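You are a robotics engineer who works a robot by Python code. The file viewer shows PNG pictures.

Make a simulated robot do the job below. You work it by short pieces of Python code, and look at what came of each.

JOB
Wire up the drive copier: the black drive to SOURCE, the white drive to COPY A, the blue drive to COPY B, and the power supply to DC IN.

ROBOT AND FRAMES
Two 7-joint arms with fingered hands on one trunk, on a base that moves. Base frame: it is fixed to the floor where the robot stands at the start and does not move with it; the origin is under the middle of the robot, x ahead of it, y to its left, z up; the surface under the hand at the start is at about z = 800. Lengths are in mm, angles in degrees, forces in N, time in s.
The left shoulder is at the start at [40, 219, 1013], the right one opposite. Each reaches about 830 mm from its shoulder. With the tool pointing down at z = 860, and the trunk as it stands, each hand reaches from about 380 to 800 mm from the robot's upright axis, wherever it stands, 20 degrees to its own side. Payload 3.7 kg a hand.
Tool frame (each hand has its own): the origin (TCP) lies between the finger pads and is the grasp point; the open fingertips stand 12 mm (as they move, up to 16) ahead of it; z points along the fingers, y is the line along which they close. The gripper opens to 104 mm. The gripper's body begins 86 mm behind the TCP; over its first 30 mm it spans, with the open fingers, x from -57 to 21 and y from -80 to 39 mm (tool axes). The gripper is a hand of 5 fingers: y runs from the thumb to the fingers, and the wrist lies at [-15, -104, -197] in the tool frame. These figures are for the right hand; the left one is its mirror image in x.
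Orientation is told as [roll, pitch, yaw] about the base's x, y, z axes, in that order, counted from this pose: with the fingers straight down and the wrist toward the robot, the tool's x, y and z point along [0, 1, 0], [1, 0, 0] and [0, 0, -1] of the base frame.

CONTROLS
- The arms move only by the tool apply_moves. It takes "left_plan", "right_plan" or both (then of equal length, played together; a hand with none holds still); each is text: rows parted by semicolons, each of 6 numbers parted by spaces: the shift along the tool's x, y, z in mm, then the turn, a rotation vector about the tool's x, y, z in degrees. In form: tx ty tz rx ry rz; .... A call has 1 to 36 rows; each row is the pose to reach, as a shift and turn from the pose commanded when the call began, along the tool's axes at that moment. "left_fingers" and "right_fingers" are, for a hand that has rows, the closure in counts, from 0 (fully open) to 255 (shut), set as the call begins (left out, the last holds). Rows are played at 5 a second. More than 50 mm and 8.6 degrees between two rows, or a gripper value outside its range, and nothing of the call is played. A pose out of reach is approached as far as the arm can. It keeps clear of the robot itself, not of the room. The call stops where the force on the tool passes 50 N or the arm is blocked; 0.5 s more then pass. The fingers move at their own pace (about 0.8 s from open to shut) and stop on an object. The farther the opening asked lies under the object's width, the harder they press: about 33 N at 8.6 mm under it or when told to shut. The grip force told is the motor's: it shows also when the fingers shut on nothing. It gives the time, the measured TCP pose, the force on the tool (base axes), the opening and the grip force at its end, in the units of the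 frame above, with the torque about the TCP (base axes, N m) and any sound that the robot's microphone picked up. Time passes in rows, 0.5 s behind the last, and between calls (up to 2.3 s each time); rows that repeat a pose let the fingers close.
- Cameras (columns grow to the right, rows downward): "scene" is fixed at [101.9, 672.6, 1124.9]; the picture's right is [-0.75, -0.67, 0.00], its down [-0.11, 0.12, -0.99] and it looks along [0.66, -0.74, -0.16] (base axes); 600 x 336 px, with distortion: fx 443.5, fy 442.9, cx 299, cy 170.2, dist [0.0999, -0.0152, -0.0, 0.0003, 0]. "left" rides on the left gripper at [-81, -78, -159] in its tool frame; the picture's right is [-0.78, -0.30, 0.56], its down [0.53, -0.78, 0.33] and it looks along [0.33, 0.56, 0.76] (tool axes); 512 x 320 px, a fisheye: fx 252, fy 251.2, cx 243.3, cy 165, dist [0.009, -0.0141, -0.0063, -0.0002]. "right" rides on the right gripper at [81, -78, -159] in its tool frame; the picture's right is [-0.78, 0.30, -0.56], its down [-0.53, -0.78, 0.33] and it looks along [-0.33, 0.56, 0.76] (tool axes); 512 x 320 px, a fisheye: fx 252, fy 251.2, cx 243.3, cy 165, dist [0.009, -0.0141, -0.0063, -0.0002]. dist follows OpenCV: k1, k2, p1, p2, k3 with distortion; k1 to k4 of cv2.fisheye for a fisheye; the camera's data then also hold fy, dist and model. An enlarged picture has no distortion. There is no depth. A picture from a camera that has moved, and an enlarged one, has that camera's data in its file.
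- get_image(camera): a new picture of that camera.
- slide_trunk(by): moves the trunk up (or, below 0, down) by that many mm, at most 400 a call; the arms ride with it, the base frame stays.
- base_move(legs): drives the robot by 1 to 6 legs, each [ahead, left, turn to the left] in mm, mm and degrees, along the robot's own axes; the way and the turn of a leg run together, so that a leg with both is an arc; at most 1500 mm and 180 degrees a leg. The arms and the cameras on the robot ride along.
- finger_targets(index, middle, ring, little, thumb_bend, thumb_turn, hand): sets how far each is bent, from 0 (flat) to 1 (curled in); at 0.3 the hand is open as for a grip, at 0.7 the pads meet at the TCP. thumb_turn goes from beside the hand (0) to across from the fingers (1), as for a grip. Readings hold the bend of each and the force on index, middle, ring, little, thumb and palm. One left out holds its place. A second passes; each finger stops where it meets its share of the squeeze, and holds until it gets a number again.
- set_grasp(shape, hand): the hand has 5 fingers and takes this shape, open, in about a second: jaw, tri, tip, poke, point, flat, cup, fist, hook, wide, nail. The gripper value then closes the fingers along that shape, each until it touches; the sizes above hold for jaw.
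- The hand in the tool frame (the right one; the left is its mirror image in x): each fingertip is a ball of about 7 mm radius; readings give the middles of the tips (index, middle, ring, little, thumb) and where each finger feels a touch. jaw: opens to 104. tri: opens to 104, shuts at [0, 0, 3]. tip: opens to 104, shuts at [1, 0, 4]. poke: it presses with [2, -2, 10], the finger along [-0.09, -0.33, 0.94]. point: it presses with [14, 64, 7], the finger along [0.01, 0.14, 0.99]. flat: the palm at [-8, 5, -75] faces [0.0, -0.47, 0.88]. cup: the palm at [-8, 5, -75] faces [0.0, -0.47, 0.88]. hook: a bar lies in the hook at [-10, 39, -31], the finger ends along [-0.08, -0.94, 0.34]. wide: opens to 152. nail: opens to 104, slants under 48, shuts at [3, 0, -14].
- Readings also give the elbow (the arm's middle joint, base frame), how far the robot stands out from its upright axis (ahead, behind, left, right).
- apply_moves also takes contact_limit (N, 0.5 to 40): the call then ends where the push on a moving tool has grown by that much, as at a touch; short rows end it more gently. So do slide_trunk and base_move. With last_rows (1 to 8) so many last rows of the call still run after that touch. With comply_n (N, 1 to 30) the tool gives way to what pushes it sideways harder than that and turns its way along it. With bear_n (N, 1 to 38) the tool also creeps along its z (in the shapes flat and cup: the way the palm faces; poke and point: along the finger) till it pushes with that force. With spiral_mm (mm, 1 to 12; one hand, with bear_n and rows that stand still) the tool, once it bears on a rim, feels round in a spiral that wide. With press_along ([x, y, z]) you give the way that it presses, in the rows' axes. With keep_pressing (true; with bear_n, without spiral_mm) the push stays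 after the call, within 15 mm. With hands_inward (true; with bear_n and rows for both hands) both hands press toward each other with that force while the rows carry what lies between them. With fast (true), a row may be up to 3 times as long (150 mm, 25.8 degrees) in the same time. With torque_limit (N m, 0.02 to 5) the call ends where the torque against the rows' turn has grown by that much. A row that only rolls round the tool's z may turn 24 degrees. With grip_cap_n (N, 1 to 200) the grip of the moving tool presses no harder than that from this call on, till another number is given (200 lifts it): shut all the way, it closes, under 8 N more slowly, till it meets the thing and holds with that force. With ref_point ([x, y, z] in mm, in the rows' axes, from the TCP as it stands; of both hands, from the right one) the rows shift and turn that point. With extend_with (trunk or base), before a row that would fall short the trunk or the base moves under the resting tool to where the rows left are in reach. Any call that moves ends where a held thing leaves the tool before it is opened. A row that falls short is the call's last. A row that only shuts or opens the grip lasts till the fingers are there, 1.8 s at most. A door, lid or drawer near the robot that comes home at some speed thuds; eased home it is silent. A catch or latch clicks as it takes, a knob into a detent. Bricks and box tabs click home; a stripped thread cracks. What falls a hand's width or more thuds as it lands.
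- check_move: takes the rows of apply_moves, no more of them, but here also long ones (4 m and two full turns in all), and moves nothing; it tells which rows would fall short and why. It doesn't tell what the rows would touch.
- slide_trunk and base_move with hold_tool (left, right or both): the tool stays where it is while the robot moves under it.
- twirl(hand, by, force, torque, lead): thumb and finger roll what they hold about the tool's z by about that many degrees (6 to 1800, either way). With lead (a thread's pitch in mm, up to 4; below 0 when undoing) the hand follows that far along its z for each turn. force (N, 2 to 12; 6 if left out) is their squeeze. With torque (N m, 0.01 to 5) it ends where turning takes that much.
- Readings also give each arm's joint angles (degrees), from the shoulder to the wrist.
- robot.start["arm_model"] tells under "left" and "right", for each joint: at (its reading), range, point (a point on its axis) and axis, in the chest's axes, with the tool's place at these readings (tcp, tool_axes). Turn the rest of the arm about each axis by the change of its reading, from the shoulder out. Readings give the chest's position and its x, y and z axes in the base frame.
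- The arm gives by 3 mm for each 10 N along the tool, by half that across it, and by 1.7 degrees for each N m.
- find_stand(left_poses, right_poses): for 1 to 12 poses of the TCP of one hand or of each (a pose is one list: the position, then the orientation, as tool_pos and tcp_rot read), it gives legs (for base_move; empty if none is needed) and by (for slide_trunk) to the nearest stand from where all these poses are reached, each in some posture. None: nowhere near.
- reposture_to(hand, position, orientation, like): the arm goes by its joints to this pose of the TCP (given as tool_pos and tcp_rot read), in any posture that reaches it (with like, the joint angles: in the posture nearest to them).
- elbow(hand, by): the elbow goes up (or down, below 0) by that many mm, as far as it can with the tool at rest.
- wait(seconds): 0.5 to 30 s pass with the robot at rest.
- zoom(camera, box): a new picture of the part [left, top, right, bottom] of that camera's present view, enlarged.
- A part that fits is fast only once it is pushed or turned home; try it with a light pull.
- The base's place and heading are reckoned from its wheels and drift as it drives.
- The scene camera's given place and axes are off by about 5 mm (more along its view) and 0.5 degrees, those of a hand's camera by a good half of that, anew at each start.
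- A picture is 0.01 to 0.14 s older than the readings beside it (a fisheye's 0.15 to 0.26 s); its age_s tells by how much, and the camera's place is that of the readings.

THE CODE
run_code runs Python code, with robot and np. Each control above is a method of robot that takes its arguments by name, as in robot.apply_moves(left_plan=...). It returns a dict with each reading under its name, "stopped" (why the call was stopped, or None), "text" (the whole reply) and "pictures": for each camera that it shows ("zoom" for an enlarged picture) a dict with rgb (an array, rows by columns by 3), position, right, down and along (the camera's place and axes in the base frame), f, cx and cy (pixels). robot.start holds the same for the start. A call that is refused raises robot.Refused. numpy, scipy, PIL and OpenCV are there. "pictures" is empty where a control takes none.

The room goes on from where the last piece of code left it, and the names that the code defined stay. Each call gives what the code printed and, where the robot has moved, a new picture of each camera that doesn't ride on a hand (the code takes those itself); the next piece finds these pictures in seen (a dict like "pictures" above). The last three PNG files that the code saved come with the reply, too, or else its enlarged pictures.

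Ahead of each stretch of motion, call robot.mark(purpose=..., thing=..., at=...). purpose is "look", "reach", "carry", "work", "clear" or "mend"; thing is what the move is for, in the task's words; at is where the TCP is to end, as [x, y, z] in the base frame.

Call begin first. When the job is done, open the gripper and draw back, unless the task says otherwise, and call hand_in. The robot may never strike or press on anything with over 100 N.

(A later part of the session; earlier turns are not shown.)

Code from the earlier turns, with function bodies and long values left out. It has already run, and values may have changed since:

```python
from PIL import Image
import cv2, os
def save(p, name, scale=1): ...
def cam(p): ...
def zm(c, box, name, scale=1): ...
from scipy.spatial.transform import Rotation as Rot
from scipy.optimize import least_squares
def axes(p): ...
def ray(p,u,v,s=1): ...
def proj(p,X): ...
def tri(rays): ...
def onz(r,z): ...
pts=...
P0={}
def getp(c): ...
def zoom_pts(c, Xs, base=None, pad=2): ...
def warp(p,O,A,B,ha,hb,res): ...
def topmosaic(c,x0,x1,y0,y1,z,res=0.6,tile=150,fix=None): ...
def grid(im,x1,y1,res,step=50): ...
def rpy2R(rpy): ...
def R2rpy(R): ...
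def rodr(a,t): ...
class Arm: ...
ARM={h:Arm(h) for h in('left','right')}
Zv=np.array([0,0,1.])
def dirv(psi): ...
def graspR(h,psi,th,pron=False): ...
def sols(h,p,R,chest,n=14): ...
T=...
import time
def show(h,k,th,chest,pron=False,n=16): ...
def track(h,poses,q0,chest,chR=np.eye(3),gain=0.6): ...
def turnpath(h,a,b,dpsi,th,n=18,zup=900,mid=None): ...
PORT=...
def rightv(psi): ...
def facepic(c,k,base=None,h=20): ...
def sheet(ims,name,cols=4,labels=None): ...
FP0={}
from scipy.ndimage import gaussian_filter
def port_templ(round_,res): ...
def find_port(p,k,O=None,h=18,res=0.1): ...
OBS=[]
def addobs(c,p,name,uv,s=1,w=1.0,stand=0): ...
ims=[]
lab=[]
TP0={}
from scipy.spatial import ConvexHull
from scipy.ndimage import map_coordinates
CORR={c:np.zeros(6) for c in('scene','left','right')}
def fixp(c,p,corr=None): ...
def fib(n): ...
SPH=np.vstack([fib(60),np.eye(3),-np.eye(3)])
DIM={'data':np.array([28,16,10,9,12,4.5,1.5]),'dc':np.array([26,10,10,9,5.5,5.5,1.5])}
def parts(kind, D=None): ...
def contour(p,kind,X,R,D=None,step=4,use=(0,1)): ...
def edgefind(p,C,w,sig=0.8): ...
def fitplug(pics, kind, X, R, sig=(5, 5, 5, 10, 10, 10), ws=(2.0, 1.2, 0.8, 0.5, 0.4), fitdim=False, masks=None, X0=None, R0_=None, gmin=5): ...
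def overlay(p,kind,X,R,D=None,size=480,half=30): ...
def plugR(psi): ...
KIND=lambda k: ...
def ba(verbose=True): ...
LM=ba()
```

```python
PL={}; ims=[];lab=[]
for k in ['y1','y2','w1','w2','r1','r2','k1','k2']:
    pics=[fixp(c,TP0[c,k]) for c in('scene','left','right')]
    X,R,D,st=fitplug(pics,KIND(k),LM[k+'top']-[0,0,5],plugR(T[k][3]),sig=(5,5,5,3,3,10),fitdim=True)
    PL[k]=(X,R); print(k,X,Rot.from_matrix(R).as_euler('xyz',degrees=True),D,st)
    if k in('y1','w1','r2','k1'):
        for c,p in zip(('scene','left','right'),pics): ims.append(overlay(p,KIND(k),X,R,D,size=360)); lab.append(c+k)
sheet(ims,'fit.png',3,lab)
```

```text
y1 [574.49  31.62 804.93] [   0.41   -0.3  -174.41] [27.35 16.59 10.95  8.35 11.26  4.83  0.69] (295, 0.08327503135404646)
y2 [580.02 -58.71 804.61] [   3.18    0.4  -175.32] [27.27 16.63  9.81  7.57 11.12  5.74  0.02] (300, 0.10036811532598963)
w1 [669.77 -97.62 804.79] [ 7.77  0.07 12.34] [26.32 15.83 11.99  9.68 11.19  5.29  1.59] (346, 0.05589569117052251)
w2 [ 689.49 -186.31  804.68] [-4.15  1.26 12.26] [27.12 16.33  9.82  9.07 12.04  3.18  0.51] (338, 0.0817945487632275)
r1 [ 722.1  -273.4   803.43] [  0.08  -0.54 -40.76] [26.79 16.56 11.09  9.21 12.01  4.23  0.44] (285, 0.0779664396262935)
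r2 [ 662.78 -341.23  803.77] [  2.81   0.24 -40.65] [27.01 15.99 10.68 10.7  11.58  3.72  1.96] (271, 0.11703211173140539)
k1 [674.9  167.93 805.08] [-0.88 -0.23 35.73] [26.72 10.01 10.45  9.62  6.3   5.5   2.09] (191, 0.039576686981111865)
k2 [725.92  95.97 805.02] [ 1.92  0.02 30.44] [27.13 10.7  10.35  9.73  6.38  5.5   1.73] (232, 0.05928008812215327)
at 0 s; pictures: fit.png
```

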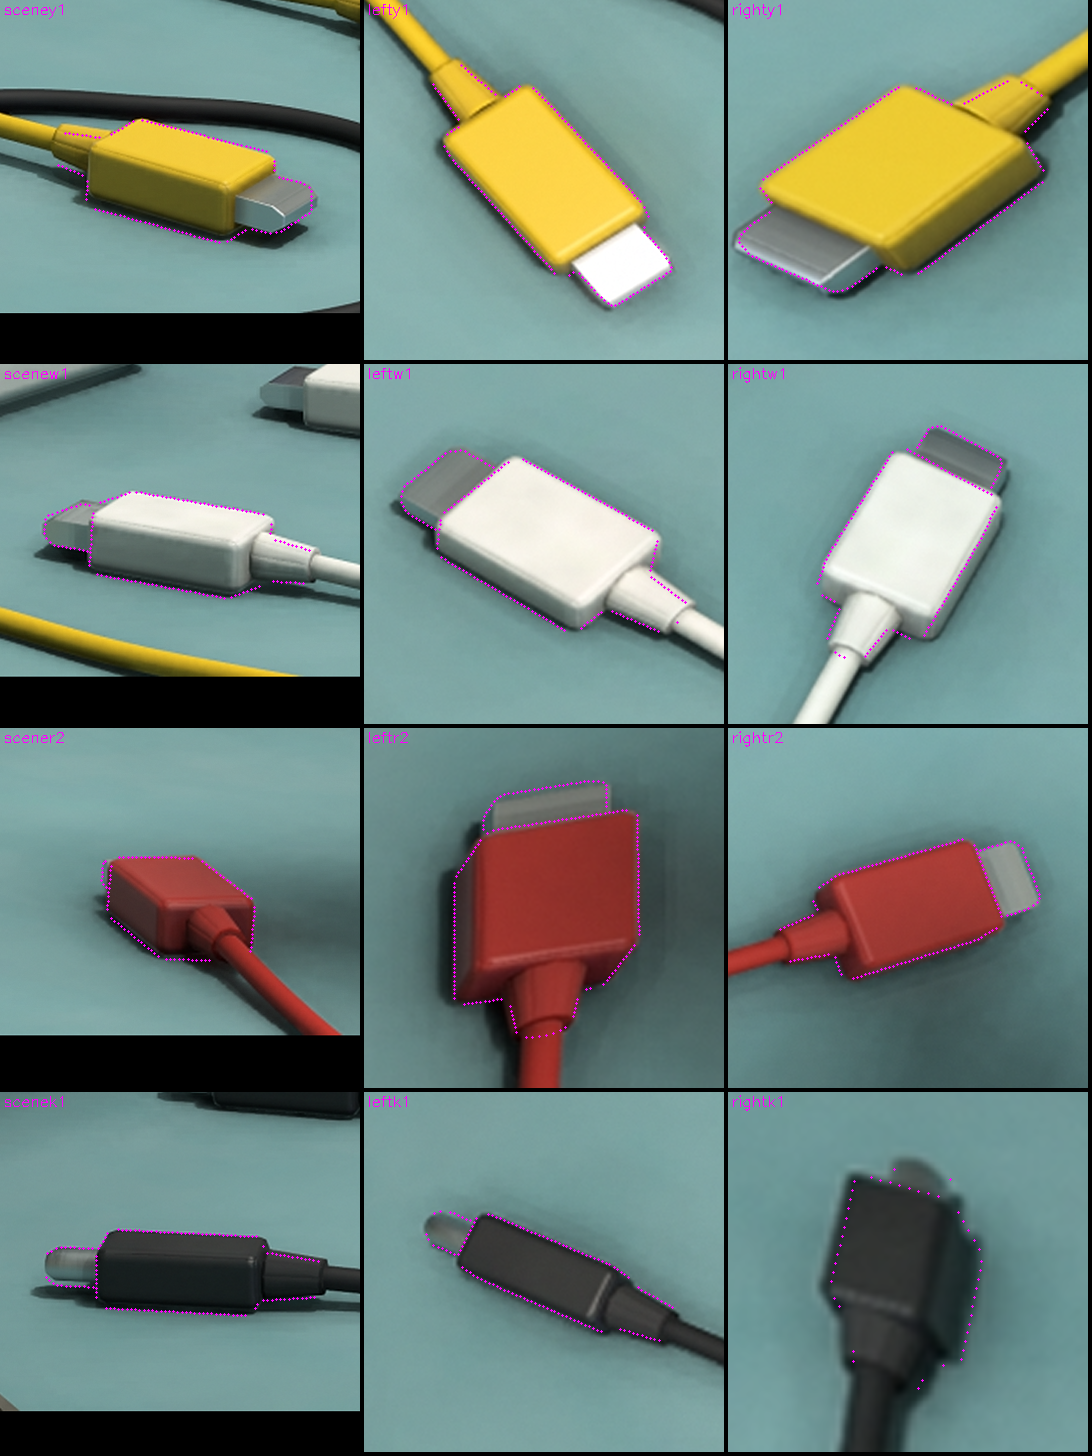

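```python
robot.mark(purpose='reach',thing='yellow data cable plug, for the black drive',at=[580,-59,809])
r=robot.set_grasp(shape='tip',hand='left'); print(r['text'])
ST=r
pl=getp('left'); save(pl,'l1.png',2)
zm('scene',[255,0,355,95],'zm.png',1.6)
```

```text
time: 0.9
left_tool_pos: [508.6, 145.8, 1163.8]
left_tcp_rot: [0.1, 0.1, 0.2]
left_contact_force: [0.8, -0.1, 0.4]
left_torque: [0.01, 0.02, -0.04]
left_finger_gap: 103.4
left_finger_force: 0.0
left_shape: tip
left_bend: [0.31, 0.9, 0.92, 0.92, 0.3, 0.97]
left_finger forces: [0.0, 0.0, 0.1, 0.1, 0.0, 0.1]
left_fingertips: [[0.1, 58.6, 3.2], [9.0, -3.6, -42.1], [25.7, -7.5, -50.2], [36.6, -8.5, -56.4], [0.3, -59.7, 2.1]]
left_joint angles: [113.7, 23.3, -54.2, 75.2, 68.6, -115.3, 43.2]
left_elbow: [308.8, 328.8, 1141.5]
right_tool_pos: [504.6, -325.0, 1083.6]
right_tcp_rot: [0.1, 0.1, 0.0]
right_contact_force: [-0.5, -0.1, -0.1]
right_torque: [0.03, -0.01, 0.0]
right_finger_gap: 103.8
right_finger_force: 0.1
right_shape: jaw
right_bend: [0.3, 0.3, 0.3, 0.3, 0.3, 0.97]
right_finger forces: [0.0, 0.0, 0.0, 0.0, 0.0, 0.0]
right_fingertips: [[5.5, 58.1, 3.0], [-11.4, 59.4, 4.0], [-28.0, 58.9, -0.6], [-43.1, 57.1, -18.9], [-0.3, -58.9, 1.9]]
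right_joint angles: [-18.2, 134.5, 34.6, 88.9, -62.9, 64.1, -154.7]
right_elbow: [126.8, -436.2, 1230.2]
trunk travel left (down, up): [-250.0, 221.0]
robot x, y, heading: [-4.0, -1.3, -0.0]
stands out: [581.0, 419.0, 409.0, 516.0]
chest position: [0.4, -0.4, 1013.6]
chest axes: [[1.0, 0.0, -0.0013], [0.0, 1.0, 0.0008], [0.0013, -0.0008, 1.0]]
zm.png 3.57 times; it has an f, cx and cy of its own (332, 600, 3) {'position': array([ 101.9,  672.6, 1124.9]), 'right': array([-0.75, -0.67,  0.  ]), 'down': array([-0.11,  0.12, -0.99]), 'along': array([ 0.66, -0.74, -0.16]), 'f': 1584.6, 'cx': 278.6, 'cy': 599.7, 'age_s': 0.045}
at 1 s; pictures: scene, l1.png, zm.png
```

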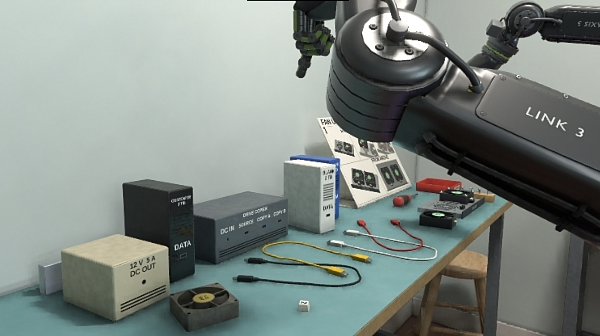

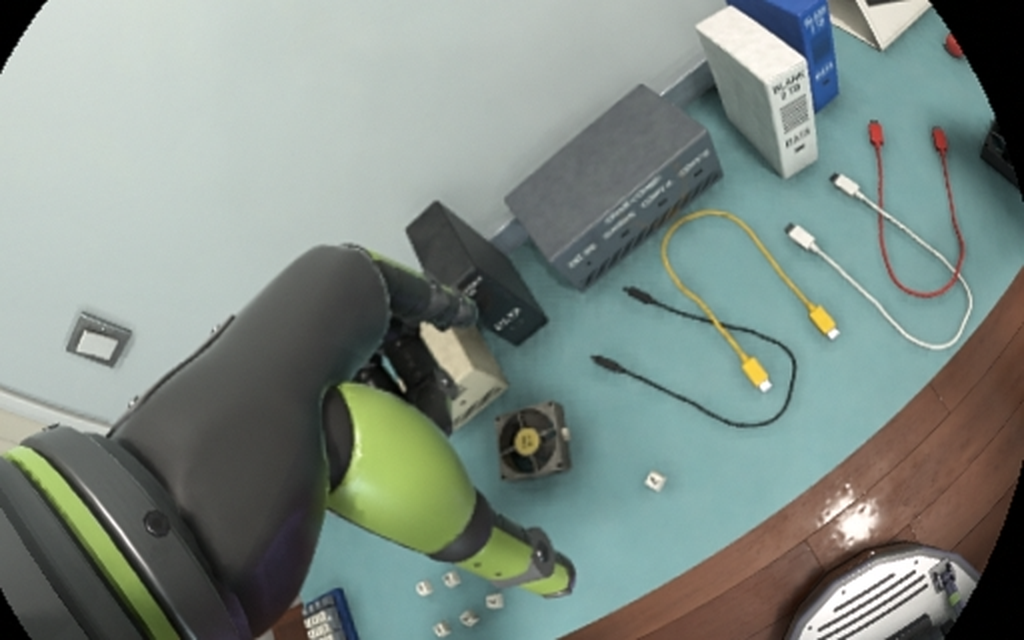

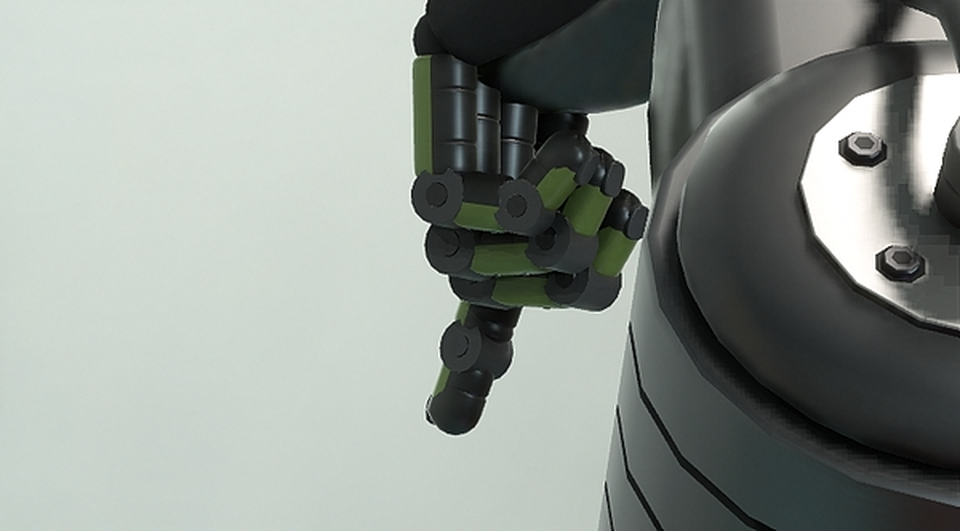

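```python
def sweep(h,p,R,seed,chest,hd=0,zmin=880):
    A=ARM[h]; cR=plugR(hd); pp=cR.T@(np.array(p,float)-chest); RR=cR.T@R
    wide=A.rng.copy(); A.rng=wide+[-40,40]
    q,e,er=A.ik(pp,RR,seed,it=40); best=(-99,q,None)
    if e<1 and er<.5:
        for sg in(1,-1):
            qq=q.copy(); prev=None
            for i in range(22):
                x,Rq,ps,ax=A.fk(qq); m=np.min(np.minimum(qq-wide[:,0],wide[:,1]-qq)); el=cR@ps[3]+chest
                if m>best[0] and el[2]>zmin: best=(m,qq.copy(),el)
                J=np.vstack([np.cross(ax,x-ps).T/200,ax.T]); n=np.linalg.svd(J)[2][-1]
                n=n*np.sign(n@prev) if prev is not None else n*sg*np.sign(n[2]); prev=n
                qq,e2,_=A.ik(pp,RR,qq+n*7,it=4)
                if m<-25: break
    A.rng=wide; return best
sB=[30,-8,-12,85,-47,-97,107]; sP=[63,24,-61,76,106,-87,-30]; sA=[90,10,-115,80,-120,92,-10]
t0=time.time()
for ch,hd in (([200,0,1200],0),([200,-40,1200],0),([220,-20,1200],0),([220,-20,1230],0),([220,0,1200],6),([220,-20,1160],0),([220,0,1200],-8)):
    ch=np.array(ch,float); s=f'{ch} {hd}:'
    for h,k,sd in(('left','y2',sP),('left','y1',sP),('left','KD',sB),('left','SRC',sB),('left','PSU',sB),('left','DCIN',sB),('left','k1',sB),('left','k2',sB),('right','w1',sA),('right','w2',sA),('right','r1',sA),('right','r2',sA),('right','CPA',sA),('right','CPB',sA),('right','WD',sA),('right','BD',sA)):
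        m,q,el=sweep(h,T[k][:3],graspR(h,T[k][3],28),sd,ch,hd); s+=f' {k} {m:.0f}'
    print(s)
print(time.time()-t0)
```

```text
[ 200.    0. 1200.] 0: y2 38 y1 52 KD 16 SRC 8 PSU 21 DCIN 11 k1 3 k2 3 w1 20 w2 24 r1 20 r2 20 CPA 14 CPB 22 WD 23 BD 28
[ 200.  -40. 1200.] 0: y2 44 y1 50 KD 20 SRC 10 PSU 23 DCIN 13 k1 6 k2 5 w1 21 w2 22 r1 21 r2 20 CPA 5 CPB 16 WD 21 BD 29
[ 220.  -20. 1200.] 0: y2 43 y1 53 KD 18 SRC 8 PSU 21 DCIN 10 k1 4 k2 3 w1 20 w2 21 r1 20 r2 20 CPA 12 CPB 20 WD 20 BD 28
[ 220.  -20. 1230.] 0: y2 41 y1 54 KD 19 SRC 10 PSU 23 DCIN 13 k1 5 k2 5 w1 20 w2 23 r1 21 r2 20 CPA 10 CPB 19 WD 22 BD 27
[ 220.    0. 1200.] 6: y2 32 y1 46 KD 16 SRC 7 PSU 19 DCIN 9 k1 2 k2 1 w1 19 w2 21 r1 20 r2 19 CPA 20 CPB 24 WD 20 BD 25
[ 220.  -20. 1160.] 0: y2 45 y1 51 KD 8 SRC 5 PSU 7 DCIN 7 k1 2 k2 -0 w1 20 w2 21 r1 18 r2 18 CPA 12 CPB 20 WD 21 BD 28
[ 220.    0. 1200.] -8: y2 51 y1 52 KD 17 SRC 8 PSU 21 DCIN 11 k1 4 k2 2 w1 20 w2 24 r1 20 r2 21 CPA 5 CPB 15 WD 23 BD 29
12.960315942764282
at 1 s; pictures: none, as the robot has not moved
```

```python
def brief(r,hs=('left','right')):
    print('t',r.get('time'),'stopped:',r.get('stopped'),'| chest',r.get('chest position'),'robot',r.get('robot x, y, heading'))
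    for h in hs:
        if h+'_tool_pos' in r:
            print(' ',h,r[h+'_tool_pos'],r[h+'_tcp_rot'],'F',r[h+'_contact_force'],'Tq',r[h+'_torque'],'gap',r[h+'_finger_gap'],'grip',r[h+'_finger_force'],'\n    q',r.get(h+'_joint angles'),'elbow',r.get(h+'_elbow'),'tips',r[h+'_fingertips'][0],r[h+'_fingertips'][4],'ff',r.get(h+'_finger forces'))
    known=('time','left_','right_','trunk travel','robot x','stands out','chest ')
    for l in r['text'].split('\n'):
        if not l.startswith(known) or 'touch' in l or 'mean' in l: print('  >',l)
robot.mark(purpose='reach',thing='yellow data cable plug, for the black drive',at=[580,-59,809])
r=robot.slide_trunk(by=195,hold_tool='both'); brief(r)
r=robot.base_move(legs=[[200,-10,0]]); brief(r); ST=r
save(getp('left'),'l1.png',2); save(getp('right'),'r1.png',2)
```

```text
t 4.3 stopped: None | chest [4.5, 0.1, 1205.3] robot [-4.0, -1.3, -0.0]
  left [509.8, 144.4, 1164.9] [0.1, 0.2, 0.2] F [0.4, 0.9, 0.4] Tq [0.01, 0.0, 0.0] gap 103.9 grip 0.0 
    q [88.9, 36.1, -57.7, 106.1, 62.5, -104.4, 57.9] elbow [307.7, 394.7, 1208.9] tips [-0.5, 58.0, 1.3] [0.4, -59.8, 2.0] ff [0.0, 0.0, 0.1, 0.0, 0.0, 0.1]
  right [504.1, -323.7, 1082.1] [0.1, 0.1, 0.0] F [0.6, 0.5, 0.5] Tq [-0.02, -0.04, -0.01] gap 103.8 grip 0.0 
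    q [-27.3, 128.4, 20.6, 109.8, -89.1, 39.4, -132.3] elbow [149.9, -464.8, 1373.4] tips [5.5, 58.1, 3.0] [-0.3, -58.9, 1.9] ff [0.0, 0.0, 0.0, 0.0, 0.1, 0.0]
t 6.7 stopped: None | chest [201.2, -10.8, 1205.6] robot [197.0, -8.8, 0.2]
  left [706.3, 133.6, 1163.8] [0.1, 0.2, 0.3] F [-0.2, -0.1, -0.9] Tq [0.01, -0.01, 0.02] gap 103.9 grip 0.0 
    q [89.0, 36.0, -57.6, 106.1, 62.5, -104.5, 57.9] elbow [501.6, 384.2, 1212.7] tips [-0.5, 58.0, 1.3] [0.4, -59.8, 2.0] ff [0.1, 0.0, 0.0, 0.0, 0.0, 0.1]
  right [702.2, -333.3, 1082.0] [0.1, 0.1, 0.1] F [-0.1, -0.4, -0.3] Tq [-0.01, -0.01, 0.03] gap 103.8 grip 0.1 
    q [-27.1, 128.4, 20.6, 109.8, -89.0, 39.5, -132.3] elbow [345.1, -473.0, 1376.4] tips [5.5, 58.1, 3.0] [-0.3, -58.9, 1.9] ff [0.0, 0.0, 0.1, 0.1, 0.0, 0.0]
at 7 s; pictures: scene, l1.png, r1.png
```

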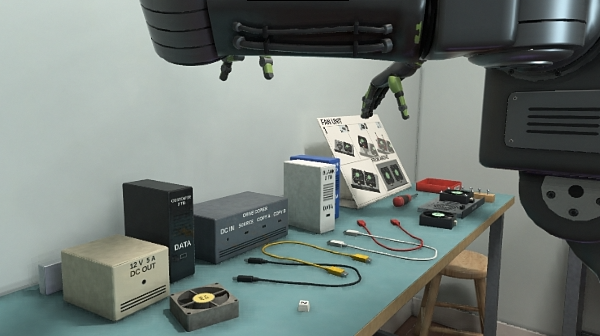

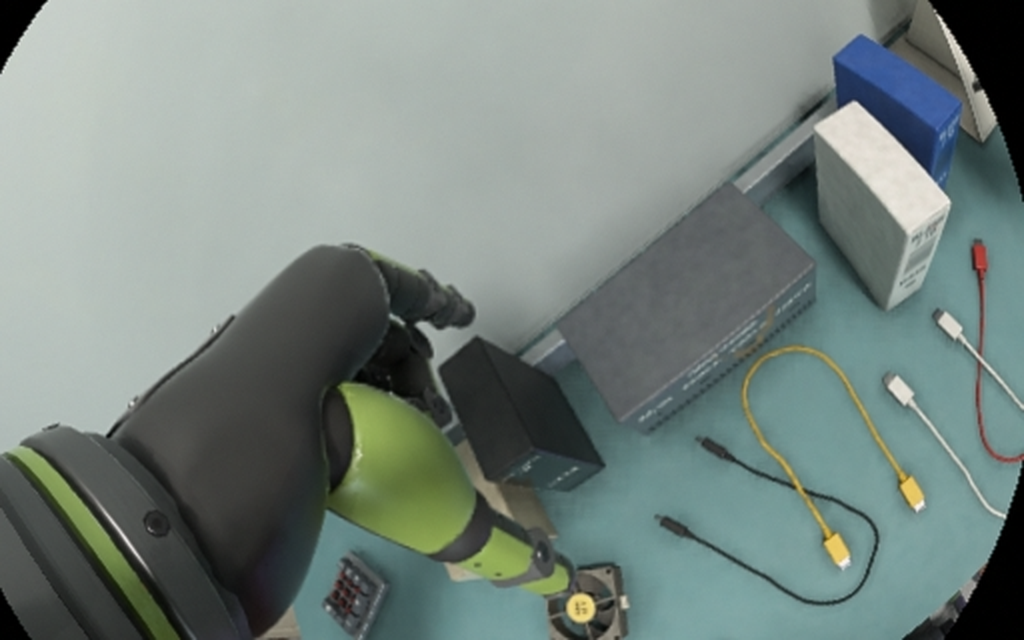

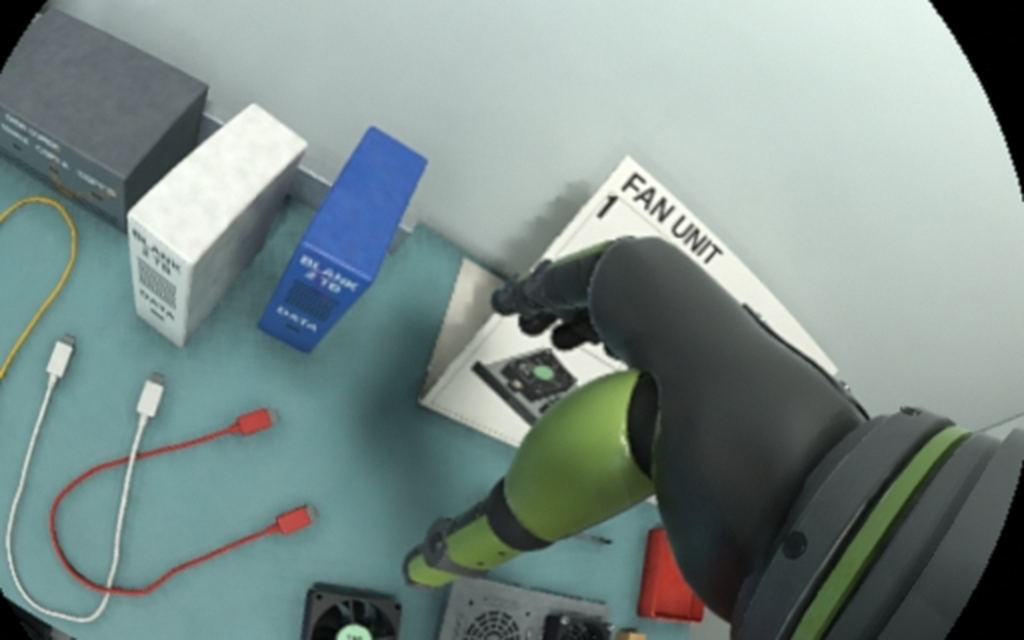

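```python
def edgefind(p,C,w,sig=0.8,wl=0.22):
    key='_c%g'%wl
    if key not in p:
        a=gaussian_filter(np.asarray(p['rgb']).astype(np.float32),(sig,sig,0)); I=a.mean(2)+25
        p[key]=100*np.dstack([(a[...,0]-a[...,1])/I,(a[...,1]-a[...,2])/I,wl*np.log(I)])
    im=p[key]; s=np.arange(-w-1,w+1.01,0.5); q=C[:,4:6]; n=C[:,6:8]; t=np.c_[-n[:,1],n[:,0]]
    prof=0
    for o in(-1.5,0,1.5):
        G=q[:,None,:]+s[None,:,None]*n[:,None,:]+o*t[:,None,:]
        prof=prof+np.stack([map_coordinates(im[...,c],[G[...,1],G[...,0]],order=1,mode='nearest') for c in range(3)],-1)/3
    g=np.linalg.norm(prof[:,2:]-prof[:,:-2],axis=2); s2=s[1:-1]
    gw=g*np.exp(-0.5*(s2/(w*0.9))**2)
    j=np.clip(gw.argmax(1),1,len(s2)-2); r=np.arange(len(j))
    a,b,c=g[r,j-1],g[r,j],g[r,j+1]; den=a-2*b+c; d=np.where(den<-1e-6,0.5*(a-c)/np.minimum(den,-1e-6),0).clip(-1,1)
    Hh,Ww=im.shape[:2]; ok=(q[:,0]>3)&(q[:,0]<Ww-4)&(q[:,1]>3)&(q[:,1]<Hh-4)
    return s2[j]+d*0.5, b*ok*2.5
DIM['data']=np.array([27,16,10,10,12,4.5,1.5]); DIM['dc']=np.array([26.5,10,10,9.5,5.5,5.5,1.8])
ims=[];lab=[];Ds=[]
for k in ['y1','y2','w1','w2','r1','r2','k1','k2']:
    pics=[fixp(c,TP0[c,k]) for c in('scene','left','right')]
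    psi=Rot.from_matrix(PL[k][1]).as_euler('xyz',degrees=True)[2]
    X,R,D,st=fitplug(pics,KIND(k),PL[k][0],plugR(psi),sig=(5,5,5,.2,.2,10),fitdim=True,ws=(1.2,0.8,0.6,0.5))
    PL[k]=(X,R); print(k,X,Rot.from_matrix(R).as_euler('xyz',degrees=True),D,st); Ds.append(D)
    if k in('y1','w1','r2','k1'):
        for c,p in zip(('scene','left','right'),pics): ims.append(overlay(p,KIND(k),X,R,D,size=360)); lab.append(c+k)
sheet(ims,'fit.png',3,lab); print(np.median(Ds[:6],0),np.mean(Ds[6:],0))
```

```text
y1 [574.45  31.41 805.78] [  -0.15    0.82 -174.86] [27.34 16.33  9.37  8.54 11.43  5.31  0.75] (289, 0.08206147308630196)
y2 [579.96 -58.7  804.7 ] [   0.01    0.12 -175.41] [27.23 16.29 10.51  8.67 12.33  3.34  0.79] (304, 0.08322076714603802)
w1 [670.02 -98.16 804.66] [-0.48 -0.08 12.6 ] [27.2  16.58 10.14  9.19 12.04  4.04  1.33] (346, 0.061052115723068345)
w2 [ 689.54 -186.28  804.64] [-0.24  0.22 12.43] [27.07 16.9  10.07  8.93 12.15  4.33  1.78] (332, 0.09769477837987388)
r1 [ 721.84 -273.46  804.11] [ -0.12   0.02 -40.78] [26.8  16.02 10.03  9.76 11.77  4.57  2.74] (277, 0.07382546560620343)
r2 [ 662.61 -341.22  804.31] [  0.29   0.   -40.83] [27.03 15.72  9.57 10.28 11.71  3.47  2.98] (268, 0.07950099060007257)
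k1 [674.83 167.85 805.05] [-0.07  0.01 35.4 ] [26.67  9.53 10.51  9.33  6.23  5.5   2.24] (184, 0.03757427590142268)
k2 [725.95  95.96 804.97] [ 0.08 -0.07 30.82] [27.03 10.58 10.05  9.81  6.32  5.5   2.08] (225, 0.07355970854014142)
[27.14 16.31 10.05  9.06 11.91  4.18  1.56] [26.85 10.05 10.28  9.57  6.28  5.5   2.16]
at 7 s; pictures: fit.png
```

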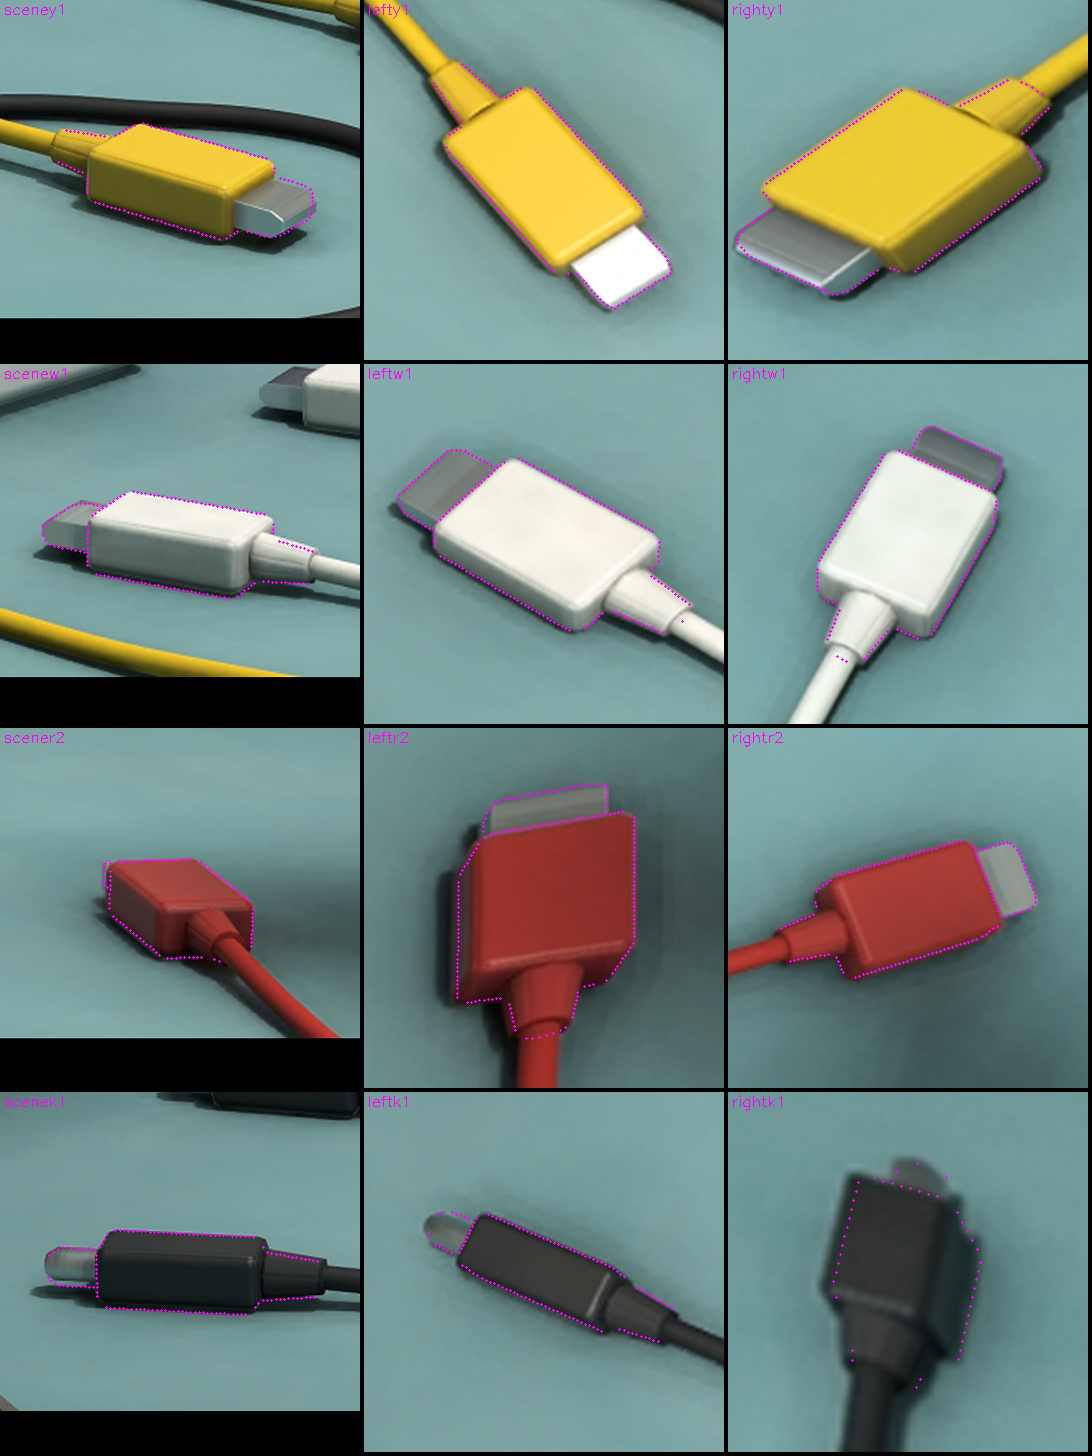

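```python
DIM['data']=np.array([27,16.1,10,9,12,4.5,1.5]); DIM['dc']=np.array([26.8,10,10,9.4,5.8,5.5,2.0])
VER={k:0 for k in list(PORT)+list(PL)}   # bumped when a thing has moved
OBS=[o for o in OBS if not o['name'].endswith('top')]
for o in OBS: o['shot']=o['c']+'0'; o['name']=o['name']+'.0'
def addobs(c,p,name,uv,shot,stand,w=1.0):
    o,d=ray(p,uv[0],uv[1]); OBS.append(dict(c=c,pos=o,M=axes(p),name=f'{name}.{VER[name]}',d=axes(p)@d,w=w,stand=stand,shot=shot))
def plugray(c,p,k,ws=(2,1.2,0.8,0.5)):
    # image place of a plug's centre, its attitude and depth held
    q=fixp(c,p); X,R=PL[k]; v=X-q['position']; v/=np.linalg.norm(v)
    X1,R1,D,st=fitplug([q],KIND(k),X,R,sig=(5,5,0.02,.2,.2,.7),ws=ws)
    return proj(q,X1),X1,R1,st,q
for (c,k),p in TP0.items():
    uv,X1,R1,st,q=plugray(c,p,k,(1,0.6,0.5))
    if not(c=='right' and k=='k1'): addobs(c,p,k,uv,c+'0',0,w=0.6 if k[0]!='k' else 0.4)
STAND=1; SHOTC={}
def ba(verbose=True,only=None):
    global LM
    names=sorted({o['name'] for o in OBS}); names=[n for n in names if len({o['shot'] for o in OBS if o['name']==n})>1]
    ob=[o for o in OBS if o['name'] in names]; cams=['scene','left','right']; ns=STAND
    shots=sorted({o['shot'] for o in ob if o['c']!='scene'}); nh=len(shots)
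    L0=np.array([tri([(o['pos'],o['M'].T@o['d']) for o in ob if o['name']==n])[0] for n in names])
    pos=np.array([o['pos'] for o in ob]); M=np.array([o['M'] for o in ob]); d=np.array([o['d'] for o in ob]); w=np.array([o['w'] for o in ob])
    ci=np.array([cams.index(o['c']) for o in ob]); li=np.array([names.index(o['name']) for o in ob]); st=np.array([o['stand'] for o in ob])
    hi=np.array([shots.index(o['shot']) if o['c']!='scene' else nh for o in ob])
    isport=np.array([n.split('.')[0] in PORT for n in names]); flat=np.array([n.endswith('.0') for n in names])&~isport
    a=18; b=a+6*ns; c_=b+6*nh; e=c_+2
    def res(x):
        C=x[:a].reshape(3,6); S=np.vstack([x[a:b].reshape(ns,6),np.zeros((1,6))]); Hs=np.vstack([x[b:c_].reshape(nh,6),np.zeros((1,6))]); L=x[e:].reshape(-1,3)
        Ct=C[ci]+Hs[hi]
        o=pos+np.einsum('nij,ni->nj',M,Ct[:,:3]); dd=np.einsum('nij,ni->nj',M,Rot.from_rotvec(np.radians(Ct[:,3:])).apply(d))
        s=S[np.where(ci==0,ns,st)]; Rs=Rot.from_rotvec(np.radians(s[:,3:])); o=Rs.apply(o)+s[:,:3]; dd=Rs.apply(dd)
        r=np.cross(L[li]-o,dd)
        pr=np.r_[C[0]/[8,8,10,.7,.7,.7],C[1]/[2.5,2.5,3.5,.3,.3,.3],C[2]/[2.5,2.5,3.5,.3,.3,.3],(S[:ns]/[6,6,.2,.02,.02,.6]).ravel(),(Hs[:nh]/[.4,.4,.4,.06,.06,.06]).ravel(),
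                 (L[isport,2]-x[c_])/0.15,(L[flat,2]-x[c_+1])/0.3]
        return np.r_[(r*w[:,None]/0.12).ravel(),pr],r
    x=np.r_[np.zeros(c_),845,805,L0.ravel()]
    sol=least_squares(lambda x:res(x)[0],x,loss='soft_l1',f_scale=3); x=sol.x; r=np.linalg.norm(res(x)[1],axis=1)
    sd=np.sqrt(np.diag(np.linalg.inv(sol.jac.T@sol.jac)))
    for i,c in enumerate(cams):
        CORR[c]=x[6*i:6*i+6]
        if verbose: print(c,CORR[c],'+-',sd[6*i:6*i+6])
    for i,s in enumerate(shots): SHOTC[s]=x[b+6*i:b+6*i+6]
    LM={n:x[e+3*i:e+3+3*i] for i,n in enumerate(names)}
    if verbose:
        print('stands',x[a:b],'port z, plug z',x[c_:e],sd[c_:e])
        for s in shots[-4:]: print(' shot',s,SHOTC[s])
    for i,n in enumerate(names):
        k,v=n.split('.')
        if int(v)==VER[k]:
            if k in PORT: PORT[k][0]=LM[n].copy()
            else: PL[k]=(LM[n].copy(),PL[k][1])
            if verbose and (only is None or k in only): print(n,LM[n],'+-',sd[e+3*i:e+3+3*i],'res',r[li==i][-8:])
def inview(p,X,m=12):
    c=(X-np.array(p['position']))@axes(p).T; uv=proj(p,X); H,W=p['rgb'].shape[:2]
    return c[2]>0.42*np.linalg.norm(c) and m<uv[0]<W-m and m<uv[1]<H-m
NSH=[0]; PEND=[]
def survey(c,ports=None,plugs=(),name='survey.png',h=14):
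    b=getp(c); NSH[0]+=1; shot=f'{c}{NSH[0]:03d}' if c!='scene' else 'scene0'; ims=[];lab=[]; PEND.clear()
    for k in (PORT if ports is None else ports):
        O,psi=PORT[k]; v=O-b['position']; v/=np.linalg.norm(v)
        if not inview(b,O) or v@dirv(psi)<0.17: continue
        p=facepic(c,k,b); q=fixp(c,p); uv,sc,off=find_port(q,k,h=h+2)
        im,_=warp(q,O,rightv(psi),-Zv,15,15,0.125); cv2.drawMarker(im,(int(round(120+off[0]*8)),int(round(120+off[1]*8))),(255,0,255),0,9)
        ims.append(im); lab.append(k); print(c,k,'score %.2f'%sc,np.round(off,2),'cos %.2f'%(v@dirv(psi)))
        PEND.append((c,p,k,uv,shot,STAND,1.0,sc>0.75))
    for k in plugs:
        X=PL[k][0]
        if not inview(b,X): continue
        p=zoom_pts(c,[X+[a*28,b_*28,0] for a in(-1,1) for b_ in(-1,1)],b)
        uv,X1,R1,st,q=plugray(c,p,k,(3,2,1.2,0.8,0.5)); ims.append(overlay(q,KIND(k),X1,R1,size=241)); lab.append(k); print(c,k,X1-X,st)
        PEND.append((c,p,k,uv,shot,STAND,0.6 if k[0]!='k' else 0.4,st[1]<0.2))
    if ims: sheet(ims,name,6,lab)
    return list(PEND)
def accept(P,skip=()):
    for c,p,k,uv,shot,stand,w,ok in P:
        if ok and k not in skip: addobs(c,p,k,uv,shot,stand,w)
STAND=0; ba(False); STAND=1
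Pa=survey('left',plugs=list(PL),name='s1.png'); Pb=survey('right',plugs=list(PL),name='s2.png')
```

```text
left KD score 0.63 [-4.57  9.05] cos 0.29
left SRC score 0.81 [-1.66  7.02] cos 0.31
left CPA score 0.81 [-0.93  6.42] cos 0.31
left CPB score 0.80 [-0.33  5.73] cos 0.30
left DCIN score 0.83 [-2.45  7.63] cos 0.31
left WD score 0.98 [1.51 6.47] cos 0.23
left BD score 0.11 [ 6.  -9.5] cos 0.24
left PSU score 0.04 [-5.5   1.61] cos 0.23
left y1 [-2.3   0.81 -0.03] (152, 0.20793165830561652)
left y2 [-1.88  0.81 -0.  ] (141, 0.12016986712893471)
left w1 [-1.7   0.91 -0.01] (147, 0.19545455925566943)
left w2 [-1.37  0.9   0.  ] (153, 0.12970952230937996)
left r1 [-1.02  1.22  0.  ] (109, 0.11570350512361681)
left k1 [-2.83  1.14 -0.  ] (95, 0.10073521234957372)
left k2 [-2.23  1.04  0.  ] (84, 0.12597913606867692)
right CPA score 0.85 [-1.52 -0.23] cos 0.38
right CPB score 0.84 [-1.36 -0.12] cos 0.40
right WD score 0.98 [-1.26  1.11] cos 0.27
right BD score 0.81 [-0.64  0.08] cos 0.40
right w1 [-0.48  1.28 -0.01] (142, 0.1780415642510112)
right w2 [-0.57  1.38 -0.01] (130, 0.09233468832352879)
right r1 [ 0.13  0.64 -0.  ] (127, 0.07820199153233492)
right r2 [-0.54  0.01 -0.  ] (128, 0.08362358526114425)
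at 7 s; pictures: s1.png, s2.png
```

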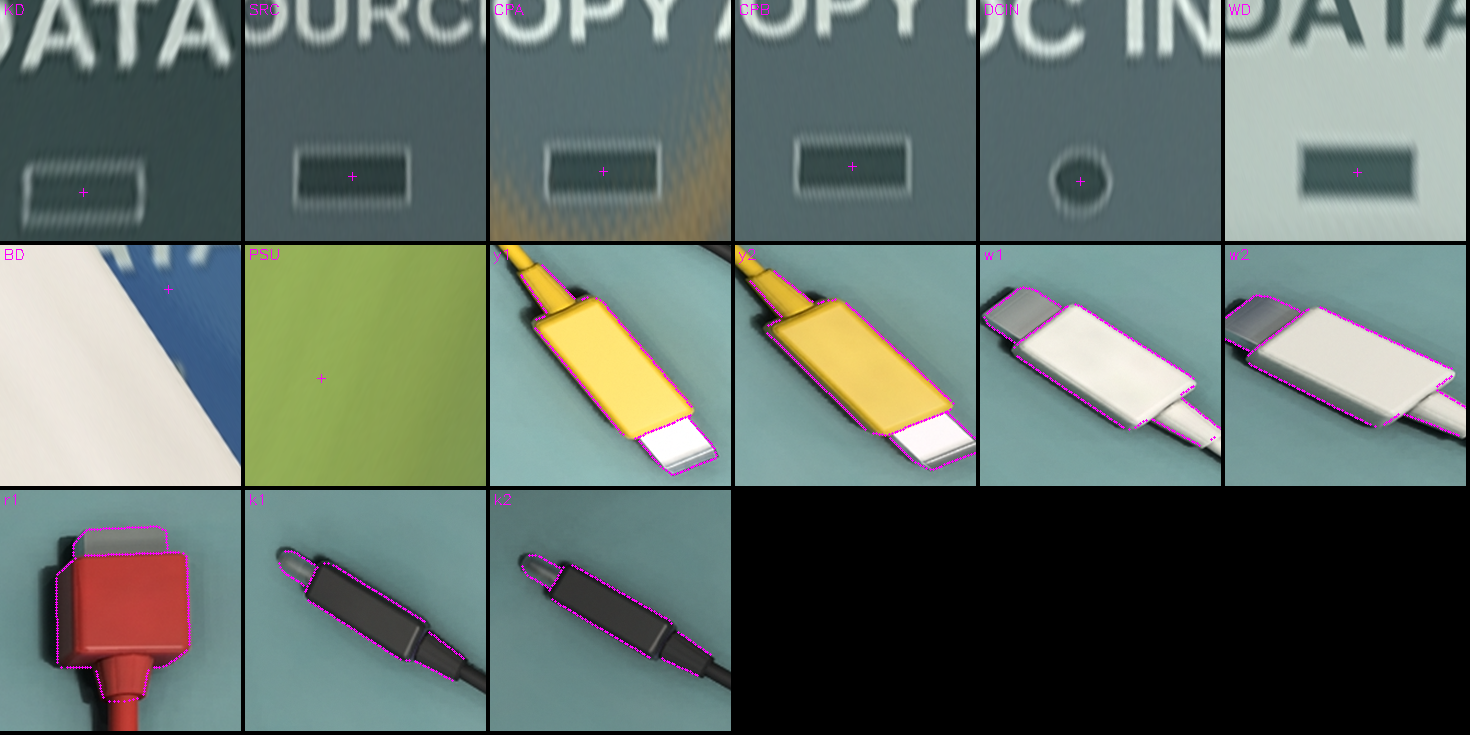

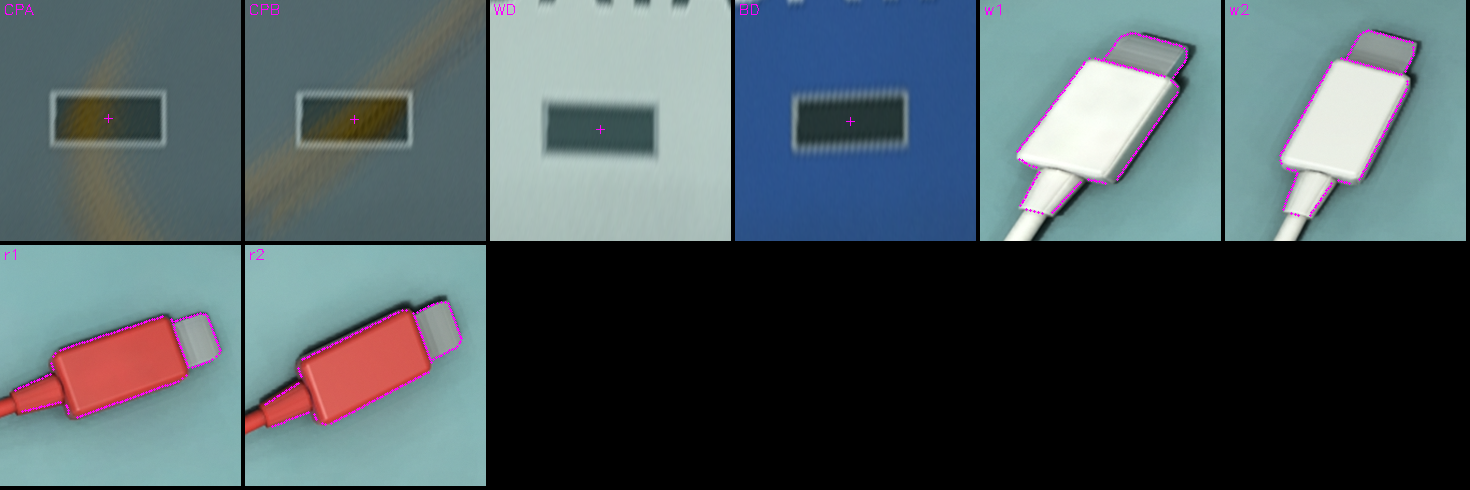

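```python
accept(Pa); accept(Pb); ba()
# face yaw: slope of horizontal print and edges in the rectified face, from a steep view
def face_yaw(c,k,h=26,hv=40):
    O,psi=PORT[k]; A=rightv(psi)
    p=fixp(c,zoom_pts(c,[O+a*A*h+b*Zv*hv for a in(-1,1) for b in(-1,1)]))
    best=[]
    for dp in np.arange(-3,3.01,0.1):
        im,ok=warp(p,O+[0,0,0],rightv(psi+dp),-Zv,h-5,hv+8,0.15); g=im.astype(np.float32).mean(2).mean(1)
        best.append((np.sum(np.diff(gaussian_filter(g,1))**2),psi+dp))
    ps=max(best)[1]; im,_=warp(p,O,rightv(ps),-Zv,32,50,0.2)
    return ps,im
ims=[];lab=[]
for c,k in (('right','WD'),('right','BD'),('left','KD'),('left','SRC'),('right','CPB'),('scene','PSU'),('scene','KD'),('scene','WD')):
    ps,im=face_yaw(c,k); print(c,k,round(ps,1)); 
    for y in range(0,im.shape[0],25): im[y,::4]=(255,0,255)
    ims.append(im); lab.append(c+k)
d=PORT['CPB'][0]-PORT['DCIN'][0]; print('copier yaw',np.degrees(np.arctan2(d[1],d[0]))+90,np.linalg.norm(d))
sheet(ims,'faces.png',4,lab)
```

```text
scene [ 2.95 -0.95  4.6   0.11  0.12 -0.3 ] +- [3.64 3.31 6.79 0.06 0.19 0.08]
left [-1.11 -1.06  1.11  0.08 -0.1   0.1 ] +- [2.07 1.91 2.29 0.14 0.11 0.15]
right [-0.68  1.38 -0.64  0.25  0.23 -0.12] +- [2.08 2.04 2.49 0.14 0.11 0.15]
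stands [-1.18 -0.46  0.06 -0.   -0.01  0.12] port z, plug z [848.29 808.08] [4.14 4.4 ]
 shot left0 [-0.01  0.13  0.07 -0.04  0.   -0.02]
 shot left001 [-0.02 -0.16 -0.06  0.04 -0.    0.03]
 shot right0 [ 0.29 -0.1  -0.2  -0.    0.03  0.04]
 shot right002 [-0.31  0.13  0.19  0.01 -0.02 -0.05]
BD.0 [ 797.14 -258.49  848.3 ] +- [2.81 2.47 4.14] res [0.02 0.05 0.06]
CPA.0 [785.98  12.36 848.3 ] +- [2.66 2.06 4.14] res [0.03 0.01 0.02 0.04 0.04]
CPB.0 [792.16 -44.09 848.32] +- [2.68 1.98 4.14] res [0.03 0.01 0.02 0.02 0.02]
DCIN.0 [773.81 123.24 848.3 ] +- [2.65 2.46 4.14] res [0.   0.03 0.   0.03]
KD.0 [759.5  234.95 848.33] +- [2.69 3.05 4.14] res [0.02 0.03 0.02]
PSU.0 [707.77 338.14 848.27] +- [2.65 3.69 4.14] res [0.02 0.01]
SRC.0 [779.79  68.78 848.31] +- [2.64 2.23 4.14] res [0.01 0.01 0.01 0.02]
WD.0 [ 740.98 -158.44  848.21] +- [2.49 2.05 4.14] res [0.05 0.04 0.06 0.05 0.05]
k1.0 [673.03 167.67 807.98] +- [2.38 2.64 4.41] res [0.17 0.22 0.1 ]
k2.0 [724.52  95.82 807.96] +- [2.47 2.3  4.41] res [0.06 0.11 0.1  0.16]
r1.0 [ 720.71 -272.06  808.1 ] +- [2.53 2.5  4.41] res [0.11 0.12 0.11 0.01 0.3 ]
r2.0 [ 661.85 -339.85  808.03] +- [2.44 2.86 4.41] res [0.03 0.11 0.14 0.26]
w1.0 [668.96 -97.7  808.06] +- [2.26 1.9  4.4 ] res [0.13 0.16 0.06 0.1  0.11]
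w2.0 [ 688.32 -185.23  808.32] +- [2.35 2.11 4.4 ] res [0.16 0.28 0.08 0.25 0.37]
y1.0 [573.67  31.05 808.15] +- [2.17 2.03 4.4 ] res [0.04 0.01 0.03]
y2.0 [579.24 -58.82 808.06] +- [2.16 1.88 4.4 ] res [0.13 0.11 0.14 0.1 ]
right WD -3.0
right BD 6.2
left KD 6.3
left SRC 6.3
right CPB 6.2
scene PSU 8.6
scene KD 6.5
scene WD -2.3
copier yaw 6.257447941951796 168.33344809483472
at 7 s; pictures: faces.png
```

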